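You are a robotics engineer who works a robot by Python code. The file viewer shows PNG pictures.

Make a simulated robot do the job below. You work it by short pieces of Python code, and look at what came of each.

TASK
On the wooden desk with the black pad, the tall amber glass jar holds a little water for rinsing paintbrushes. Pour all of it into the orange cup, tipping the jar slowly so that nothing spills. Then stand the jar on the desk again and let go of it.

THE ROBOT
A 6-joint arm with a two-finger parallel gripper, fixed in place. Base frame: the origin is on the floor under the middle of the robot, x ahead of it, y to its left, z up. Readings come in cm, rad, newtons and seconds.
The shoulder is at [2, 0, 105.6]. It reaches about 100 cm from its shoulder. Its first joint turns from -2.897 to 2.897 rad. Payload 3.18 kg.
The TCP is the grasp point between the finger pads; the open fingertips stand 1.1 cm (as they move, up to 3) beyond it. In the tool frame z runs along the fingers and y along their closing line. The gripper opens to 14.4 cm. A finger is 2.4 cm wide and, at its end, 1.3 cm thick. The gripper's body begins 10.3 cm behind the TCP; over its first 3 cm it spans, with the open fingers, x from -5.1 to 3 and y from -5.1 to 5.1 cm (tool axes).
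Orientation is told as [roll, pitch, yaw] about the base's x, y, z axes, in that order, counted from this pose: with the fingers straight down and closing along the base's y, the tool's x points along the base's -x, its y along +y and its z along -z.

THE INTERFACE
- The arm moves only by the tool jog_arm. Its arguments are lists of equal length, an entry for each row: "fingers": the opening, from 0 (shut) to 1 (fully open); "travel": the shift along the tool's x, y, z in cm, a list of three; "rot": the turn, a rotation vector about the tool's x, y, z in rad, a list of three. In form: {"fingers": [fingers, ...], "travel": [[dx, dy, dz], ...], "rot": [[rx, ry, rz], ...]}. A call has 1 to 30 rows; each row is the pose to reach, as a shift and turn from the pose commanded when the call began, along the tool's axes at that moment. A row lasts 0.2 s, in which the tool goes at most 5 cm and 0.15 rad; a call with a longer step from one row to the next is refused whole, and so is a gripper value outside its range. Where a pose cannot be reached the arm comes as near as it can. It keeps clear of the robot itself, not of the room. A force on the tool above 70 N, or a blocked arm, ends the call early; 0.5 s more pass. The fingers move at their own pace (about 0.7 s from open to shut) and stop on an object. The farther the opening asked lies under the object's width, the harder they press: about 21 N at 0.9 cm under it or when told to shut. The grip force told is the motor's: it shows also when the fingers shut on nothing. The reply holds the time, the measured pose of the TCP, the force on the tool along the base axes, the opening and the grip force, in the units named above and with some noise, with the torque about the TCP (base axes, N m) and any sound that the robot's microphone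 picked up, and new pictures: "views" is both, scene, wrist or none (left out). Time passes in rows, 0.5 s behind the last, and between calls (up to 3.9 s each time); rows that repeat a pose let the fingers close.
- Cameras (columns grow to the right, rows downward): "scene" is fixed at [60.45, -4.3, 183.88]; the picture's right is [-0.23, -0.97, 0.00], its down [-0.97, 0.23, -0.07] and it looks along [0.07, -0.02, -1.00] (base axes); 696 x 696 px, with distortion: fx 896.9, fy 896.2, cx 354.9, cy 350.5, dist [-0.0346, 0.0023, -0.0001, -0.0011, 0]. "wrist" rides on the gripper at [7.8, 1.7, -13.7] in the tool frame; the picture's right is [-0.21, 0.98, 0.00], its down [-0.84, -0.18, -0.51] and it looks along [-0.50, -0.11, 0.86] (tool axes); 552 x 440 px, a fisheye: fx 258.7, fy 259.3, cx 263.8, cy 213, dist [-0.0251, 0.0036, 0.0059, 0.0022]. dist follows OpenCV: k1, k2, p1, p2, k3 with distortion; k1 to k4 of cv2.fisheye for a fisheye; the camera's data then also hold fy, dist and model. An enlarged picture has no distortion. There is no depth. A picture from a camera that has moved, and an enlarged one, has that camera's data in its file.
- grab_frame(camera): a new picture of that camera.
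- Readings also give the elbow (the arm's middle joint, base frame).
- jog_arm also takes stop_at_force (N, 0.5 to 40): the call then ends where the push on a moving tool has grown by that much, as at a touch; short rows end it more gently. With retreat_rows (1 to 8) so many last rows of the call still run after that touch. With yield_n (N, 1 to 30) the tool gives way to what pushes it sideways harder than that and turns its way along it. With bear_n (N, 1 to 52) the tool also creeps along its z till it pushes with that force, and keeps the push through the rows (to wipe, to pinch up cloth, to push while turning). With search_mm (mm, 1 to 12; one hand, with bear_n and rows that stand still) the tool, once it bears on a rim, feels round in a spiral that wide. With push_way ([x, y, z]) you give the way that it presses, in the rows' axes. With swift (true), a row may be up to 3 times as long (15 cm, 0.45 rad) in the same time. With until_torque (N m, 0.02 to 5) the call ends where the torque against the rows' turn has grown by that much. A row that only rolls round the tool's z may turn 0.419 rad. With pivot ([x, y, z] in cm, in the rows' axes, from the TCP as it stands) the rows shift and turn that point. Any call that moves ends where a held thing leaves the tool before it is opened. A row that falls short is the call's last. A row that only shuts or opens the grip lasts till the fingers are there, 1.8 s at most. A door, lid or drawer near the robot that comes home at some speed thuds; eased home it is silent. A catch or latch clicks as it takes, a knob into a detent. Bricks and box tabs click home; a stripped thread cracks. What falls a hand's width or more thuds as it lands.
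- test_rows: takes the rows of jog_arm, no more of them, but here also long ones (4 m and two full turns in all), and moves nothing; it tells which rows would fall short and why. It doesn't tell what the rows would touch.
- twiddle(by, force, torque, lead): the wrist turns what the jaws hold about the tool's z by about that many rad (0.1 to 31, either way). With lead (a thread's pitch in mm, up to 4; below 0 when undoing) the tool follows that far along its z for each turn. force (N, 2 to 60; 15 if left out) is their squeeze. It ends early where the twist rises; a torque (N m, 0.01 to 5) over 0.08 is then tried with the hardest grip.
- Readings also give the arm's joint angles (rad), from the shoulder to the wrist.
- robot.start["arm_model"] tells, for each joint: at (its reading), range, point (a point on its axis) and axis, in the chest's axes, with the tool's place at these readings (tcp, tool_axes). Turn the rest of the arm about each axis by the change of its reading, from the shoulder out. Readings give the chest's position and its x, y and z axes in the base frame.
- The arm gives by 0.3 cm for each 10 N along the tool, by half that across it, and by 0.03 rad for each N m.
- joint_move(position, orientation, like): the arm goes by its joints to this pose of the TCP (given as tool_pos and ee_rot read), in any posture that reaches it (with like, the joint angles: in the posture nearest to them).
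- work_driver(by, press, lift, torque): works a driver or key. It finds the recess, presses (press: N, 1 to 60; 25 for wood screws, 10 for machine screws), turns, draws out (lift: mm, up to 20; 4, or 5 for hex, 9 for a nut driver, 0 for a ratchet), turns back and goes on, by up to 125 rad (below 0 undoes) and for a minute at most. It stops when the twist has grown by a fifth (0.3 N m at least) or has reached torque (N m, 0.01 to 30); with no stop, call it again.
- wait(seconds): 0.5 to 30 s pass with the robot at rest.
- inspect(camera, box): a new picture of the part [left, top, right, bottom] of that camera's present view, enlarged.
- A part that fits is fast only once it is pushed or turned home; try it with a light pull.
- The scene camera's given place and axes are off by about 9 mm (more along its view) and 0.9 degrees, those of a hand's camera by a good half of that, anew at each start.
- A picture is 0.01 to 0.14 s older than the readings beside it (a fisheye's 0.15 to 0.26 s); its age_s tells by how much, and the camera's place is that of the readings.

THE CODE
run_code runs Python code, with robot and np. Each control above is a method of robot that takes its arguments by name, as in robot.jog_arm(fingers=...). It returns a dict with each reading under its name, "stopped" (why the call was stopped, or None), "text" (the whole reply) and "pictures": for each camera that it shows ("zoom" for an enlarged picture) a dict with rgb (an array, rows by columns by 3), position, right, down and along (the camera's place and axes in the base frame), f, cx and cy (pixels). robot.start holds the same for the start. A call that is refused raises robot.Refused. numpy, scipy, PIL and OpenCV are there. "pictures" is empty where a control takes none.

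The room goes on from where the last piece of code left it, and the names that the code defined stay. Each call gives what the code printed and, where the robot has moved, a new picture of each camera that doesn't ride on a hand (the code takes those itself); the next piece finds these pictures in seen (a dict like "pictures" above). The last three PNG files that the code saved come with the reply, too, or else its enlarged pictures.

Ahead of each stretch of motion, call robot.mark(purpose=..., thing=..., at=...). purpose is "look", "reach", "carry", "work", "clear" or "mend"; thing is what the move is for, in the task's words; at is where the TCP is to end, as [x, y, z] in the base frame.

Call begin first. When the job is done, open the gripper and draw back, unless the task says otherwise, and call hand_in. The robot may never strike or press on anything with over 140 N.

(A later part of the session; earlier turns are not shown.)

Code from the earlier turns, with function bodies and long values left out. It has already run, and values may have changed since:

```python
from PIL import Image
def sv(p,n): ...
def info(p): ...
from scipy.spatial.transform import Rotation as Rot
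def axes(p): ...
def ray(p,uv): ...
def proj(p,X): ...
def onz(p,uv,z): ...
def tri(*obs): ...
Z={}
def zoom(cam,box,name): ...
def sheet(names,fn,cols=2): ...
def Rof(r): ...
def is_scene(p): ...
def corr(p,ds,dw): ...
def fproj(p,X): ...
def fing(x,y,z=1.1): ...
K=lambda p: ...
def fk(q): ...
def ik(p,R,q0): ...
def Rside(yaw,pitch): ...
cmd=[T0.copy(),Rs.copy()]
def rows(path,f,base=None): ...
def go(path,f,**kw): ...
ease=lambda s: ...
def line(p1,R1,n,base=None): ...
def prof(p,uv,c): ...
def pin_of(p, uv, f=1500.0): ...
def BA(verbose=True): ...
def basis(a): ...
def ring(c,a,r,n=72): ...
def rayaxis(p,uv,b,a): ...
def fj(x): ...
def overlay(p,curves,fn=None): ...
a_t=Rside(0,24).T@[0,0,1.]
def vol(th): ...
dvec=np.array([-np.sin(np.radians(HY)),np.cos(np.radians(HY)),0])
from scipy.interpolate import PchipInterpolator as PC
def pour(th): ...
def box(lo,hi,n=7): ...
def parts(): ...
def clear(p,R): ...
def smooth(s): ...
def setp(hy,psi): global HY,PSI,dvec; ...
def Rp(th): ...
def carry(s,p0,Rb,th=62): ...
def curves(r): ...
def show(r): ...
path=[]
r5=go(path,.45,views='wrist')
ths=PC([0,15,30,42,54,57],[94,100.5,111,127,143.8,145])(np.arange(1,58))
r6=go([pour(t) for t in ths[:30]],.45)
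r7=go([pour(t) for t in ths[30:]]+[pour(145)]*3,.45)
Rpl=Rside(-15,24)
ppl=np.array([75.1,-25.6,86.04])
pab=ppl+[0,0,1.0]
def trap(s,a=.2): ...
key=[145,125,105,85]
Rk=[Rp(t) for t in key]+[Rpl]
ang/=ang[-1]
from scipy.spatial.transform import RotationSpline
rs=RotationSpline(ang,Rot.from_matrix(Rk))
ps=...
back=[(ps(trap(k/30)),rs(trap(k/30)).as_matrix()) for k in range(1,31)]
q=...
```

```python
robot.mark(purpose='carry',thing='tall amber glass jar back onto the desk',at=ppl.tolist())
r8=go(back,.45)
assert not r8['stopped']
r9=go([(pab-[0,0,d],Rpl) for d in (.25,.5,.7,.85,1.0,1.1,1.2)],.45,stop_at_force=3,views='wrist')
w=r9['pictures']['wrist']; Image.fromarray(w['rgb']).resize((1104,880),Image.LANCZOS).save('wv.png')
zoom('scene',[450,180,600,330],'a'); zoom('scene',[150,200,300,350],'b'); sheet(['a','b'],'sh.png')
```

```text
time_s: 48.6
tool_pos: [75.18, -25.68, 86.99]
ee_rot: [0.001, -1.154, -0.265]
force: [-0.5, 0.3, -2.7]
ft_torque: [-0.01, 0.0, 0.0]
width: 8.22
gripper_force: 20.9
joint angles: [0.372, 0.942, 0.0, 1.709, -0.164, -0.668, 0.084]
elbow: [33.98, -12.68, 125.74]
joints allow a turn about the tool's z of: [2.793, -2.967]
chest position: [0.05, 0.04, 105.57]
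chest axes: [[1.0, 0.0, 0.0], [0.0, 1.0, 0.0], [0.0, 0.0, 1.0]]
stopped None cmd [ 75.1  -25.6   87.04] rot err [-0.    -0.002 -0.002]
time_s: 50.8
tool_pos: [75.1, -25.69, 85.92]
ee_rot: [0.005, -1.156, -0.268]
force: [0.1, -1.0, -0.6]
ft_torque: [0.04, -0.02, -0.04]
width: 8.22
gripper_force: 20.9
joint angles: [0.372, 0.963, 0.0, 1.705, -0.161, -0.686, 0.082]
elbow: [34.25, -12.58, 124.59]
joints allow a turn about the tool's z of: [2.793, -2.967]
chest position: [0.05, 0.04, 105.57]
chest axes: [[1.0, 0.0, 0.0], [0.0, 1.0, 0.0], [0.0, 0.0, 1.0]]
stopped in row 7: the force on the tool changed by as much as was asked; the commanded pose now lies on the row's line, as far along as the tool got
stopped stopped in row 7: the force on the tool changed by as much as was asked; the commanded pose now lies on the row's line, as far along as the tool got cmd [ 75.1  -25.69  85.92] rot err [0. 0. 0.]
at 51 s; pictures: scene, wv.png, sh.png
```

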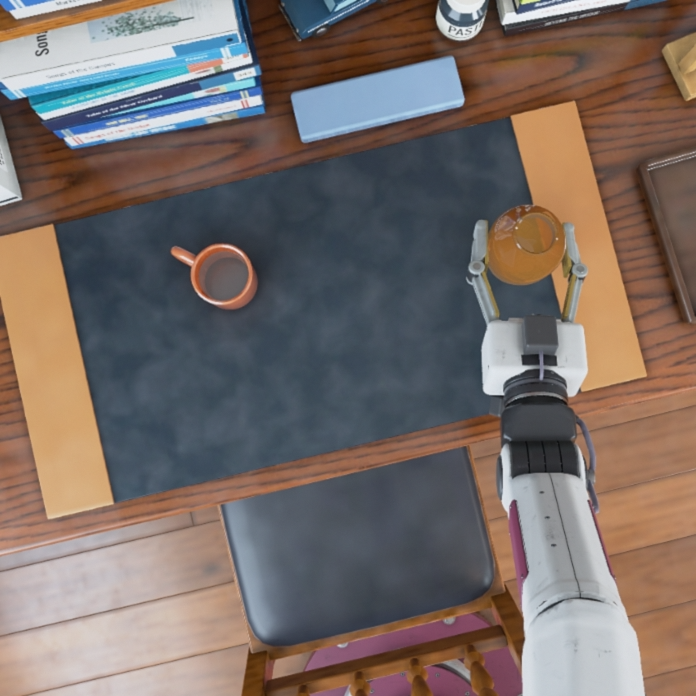

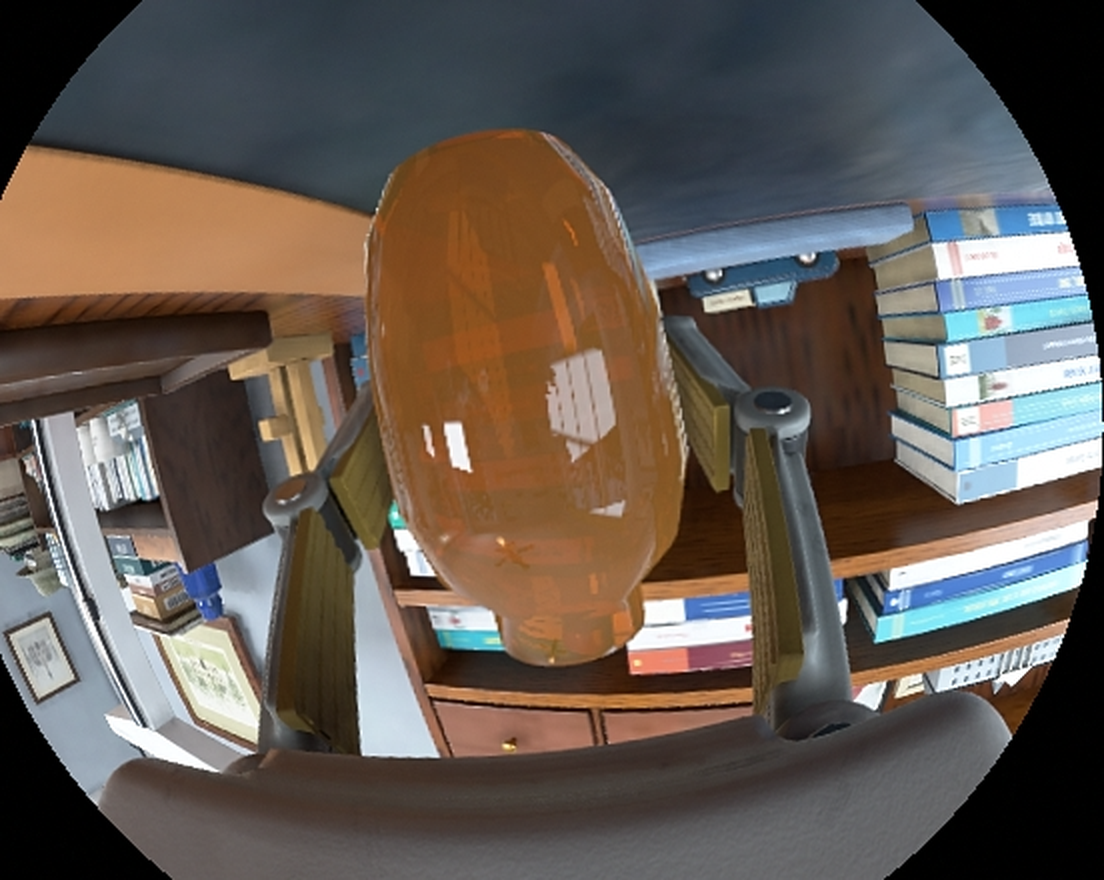

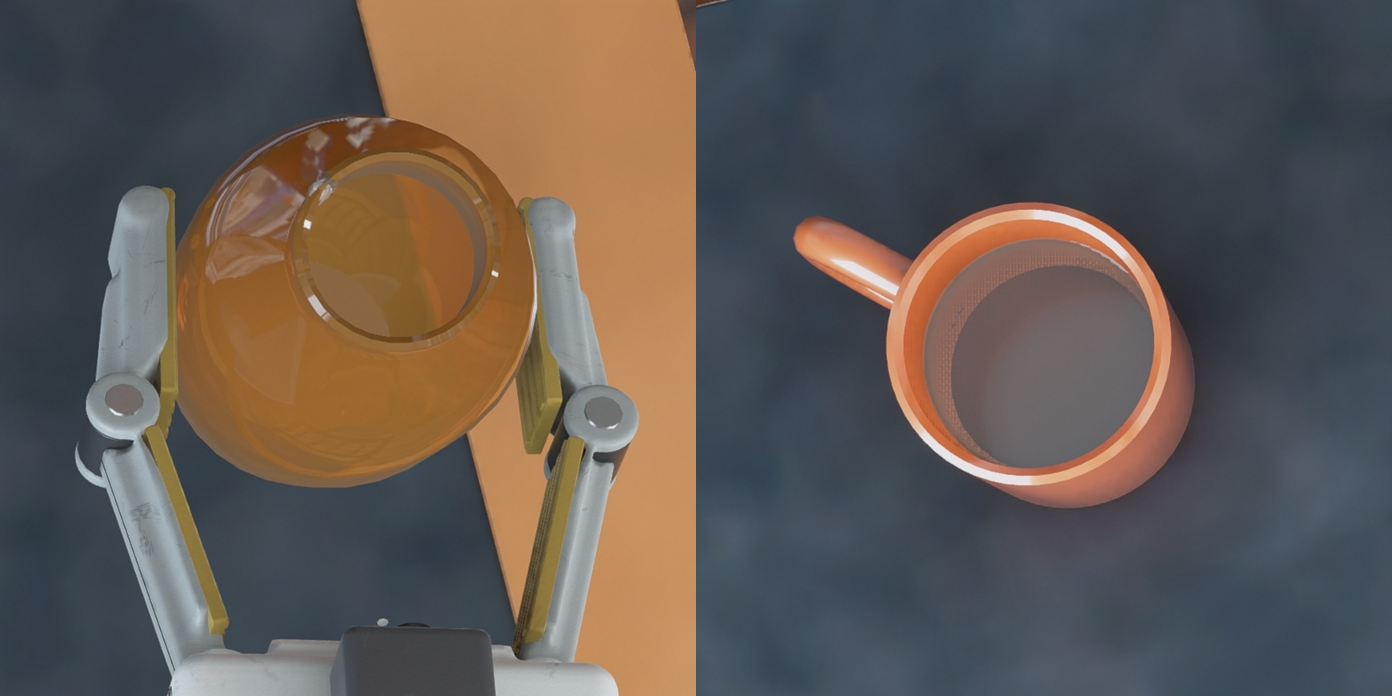

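```python
end=cmd[0]-15*cmd[1][:,2]+[0,0,3]
path=[(cmd[0].copy(),cmd[1].copy())]*4+line(end,cmd[1],9); f=[.62,.8,1,1]+[1]*9
t=robot.test_rows(**rows(path,f))['text']; print(t); assert 'every row' in t
robot.mark(purpose='clear',thing='tall amber glass jar',at=end.tolist())
r10=go(path,f)
zoom('wrist',[175,35,345,205],'c'); zoom('scene',[450,180,600,330],'a'); sheet(['a','c'],'sh.png')
zoom('scene',[120,150,420,450],'b'); sv(Z['b'],'cupend.png')
```

```text
every row is in reach
time_s: 54.7
tool_pos: [61.8, -22.16, 95.21]
ee_rot: [0.007, -1.156, -0.269]
force: [-0.5, -0.7, 0.0]
ft_torque: [0.0, 0.03, -0.03]
width: 14.38
gripper_force: 0.1
joint angles: [0.41, 0.583, 0.0, 2.22, -0.187, -0.822, 0.07]
elbow: [24.82, -9.89, 136.43]
joints allow a turn about the tool's z of: [2.793, -2.967]
chest position: [0.05, 0.04, 105.57]
chest axes: [[1.0, 0.0, 0.0], [0.0, 1.0, 0.0], [0.0, 0.0, 1.0]]
stopped None cmd [ 61.842 -22.127  94.965] rot err [ 0.001 -0.     0.001]
at 55 s; pictures: scene, sh.png, cupend.png
```

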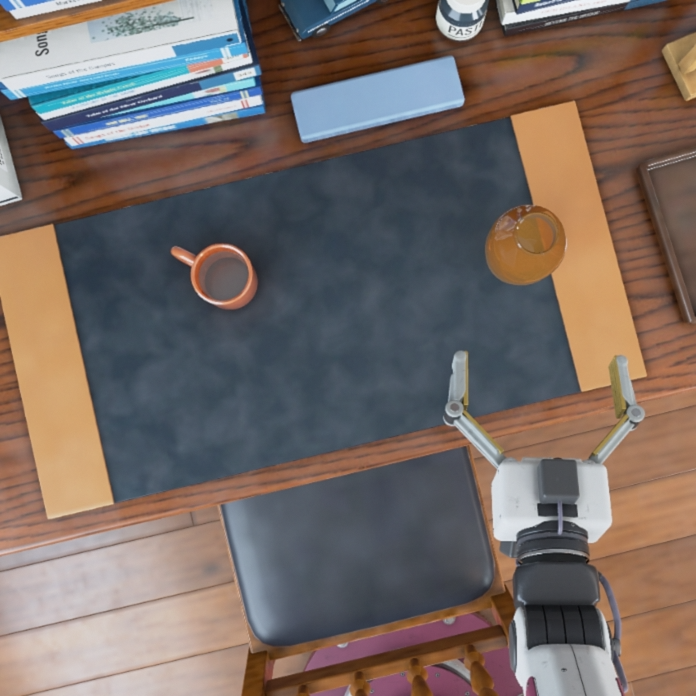

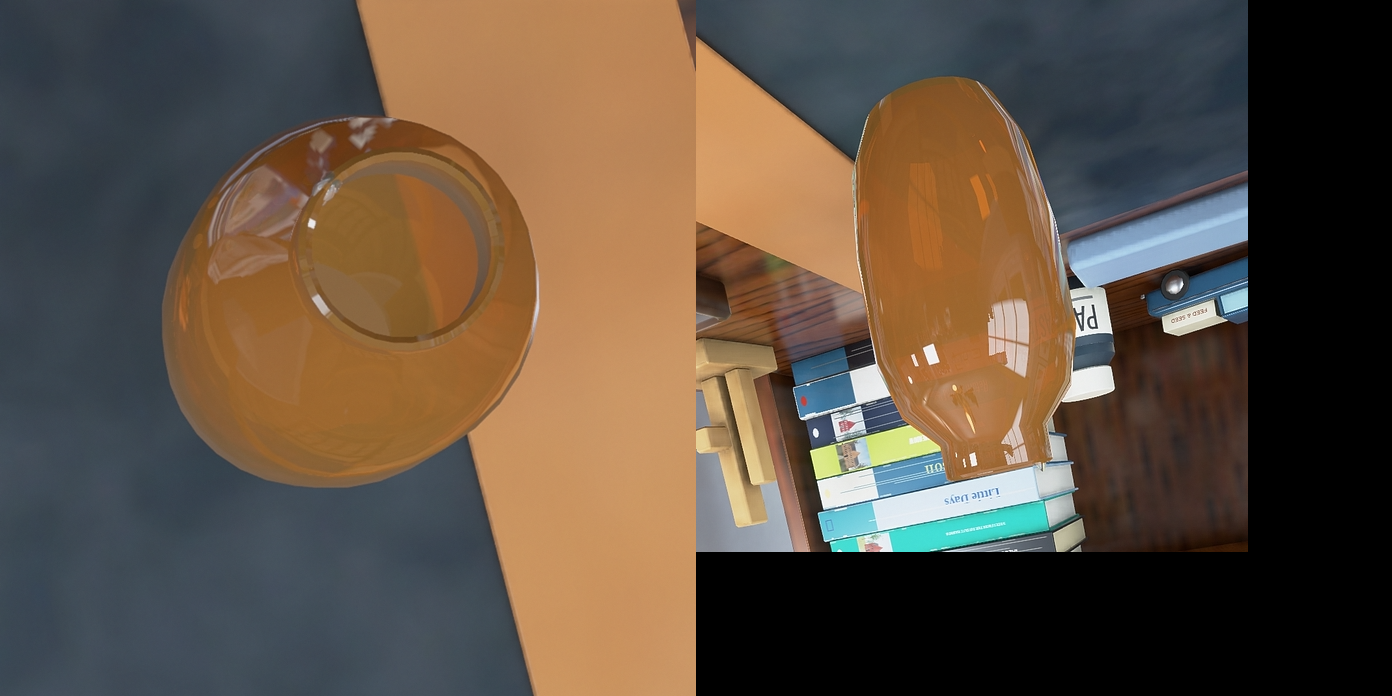

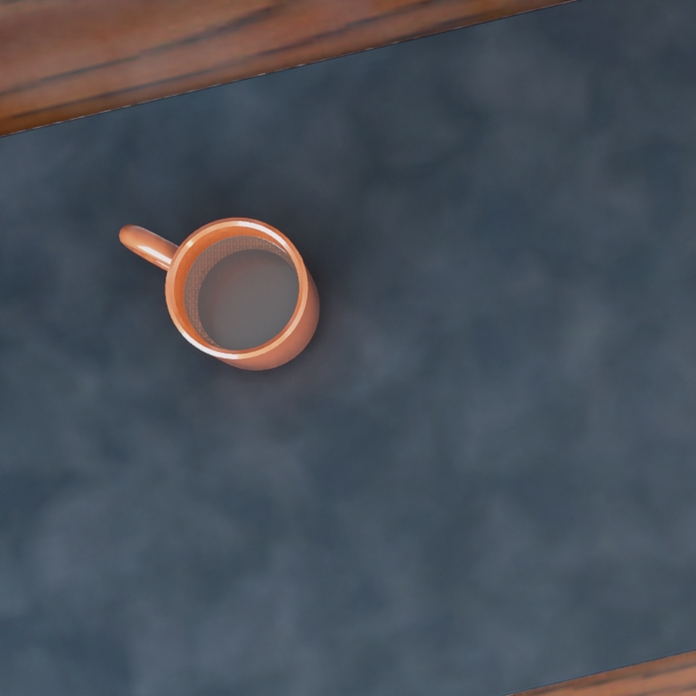

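Request:
hand_in()

```text
Handed in.
```

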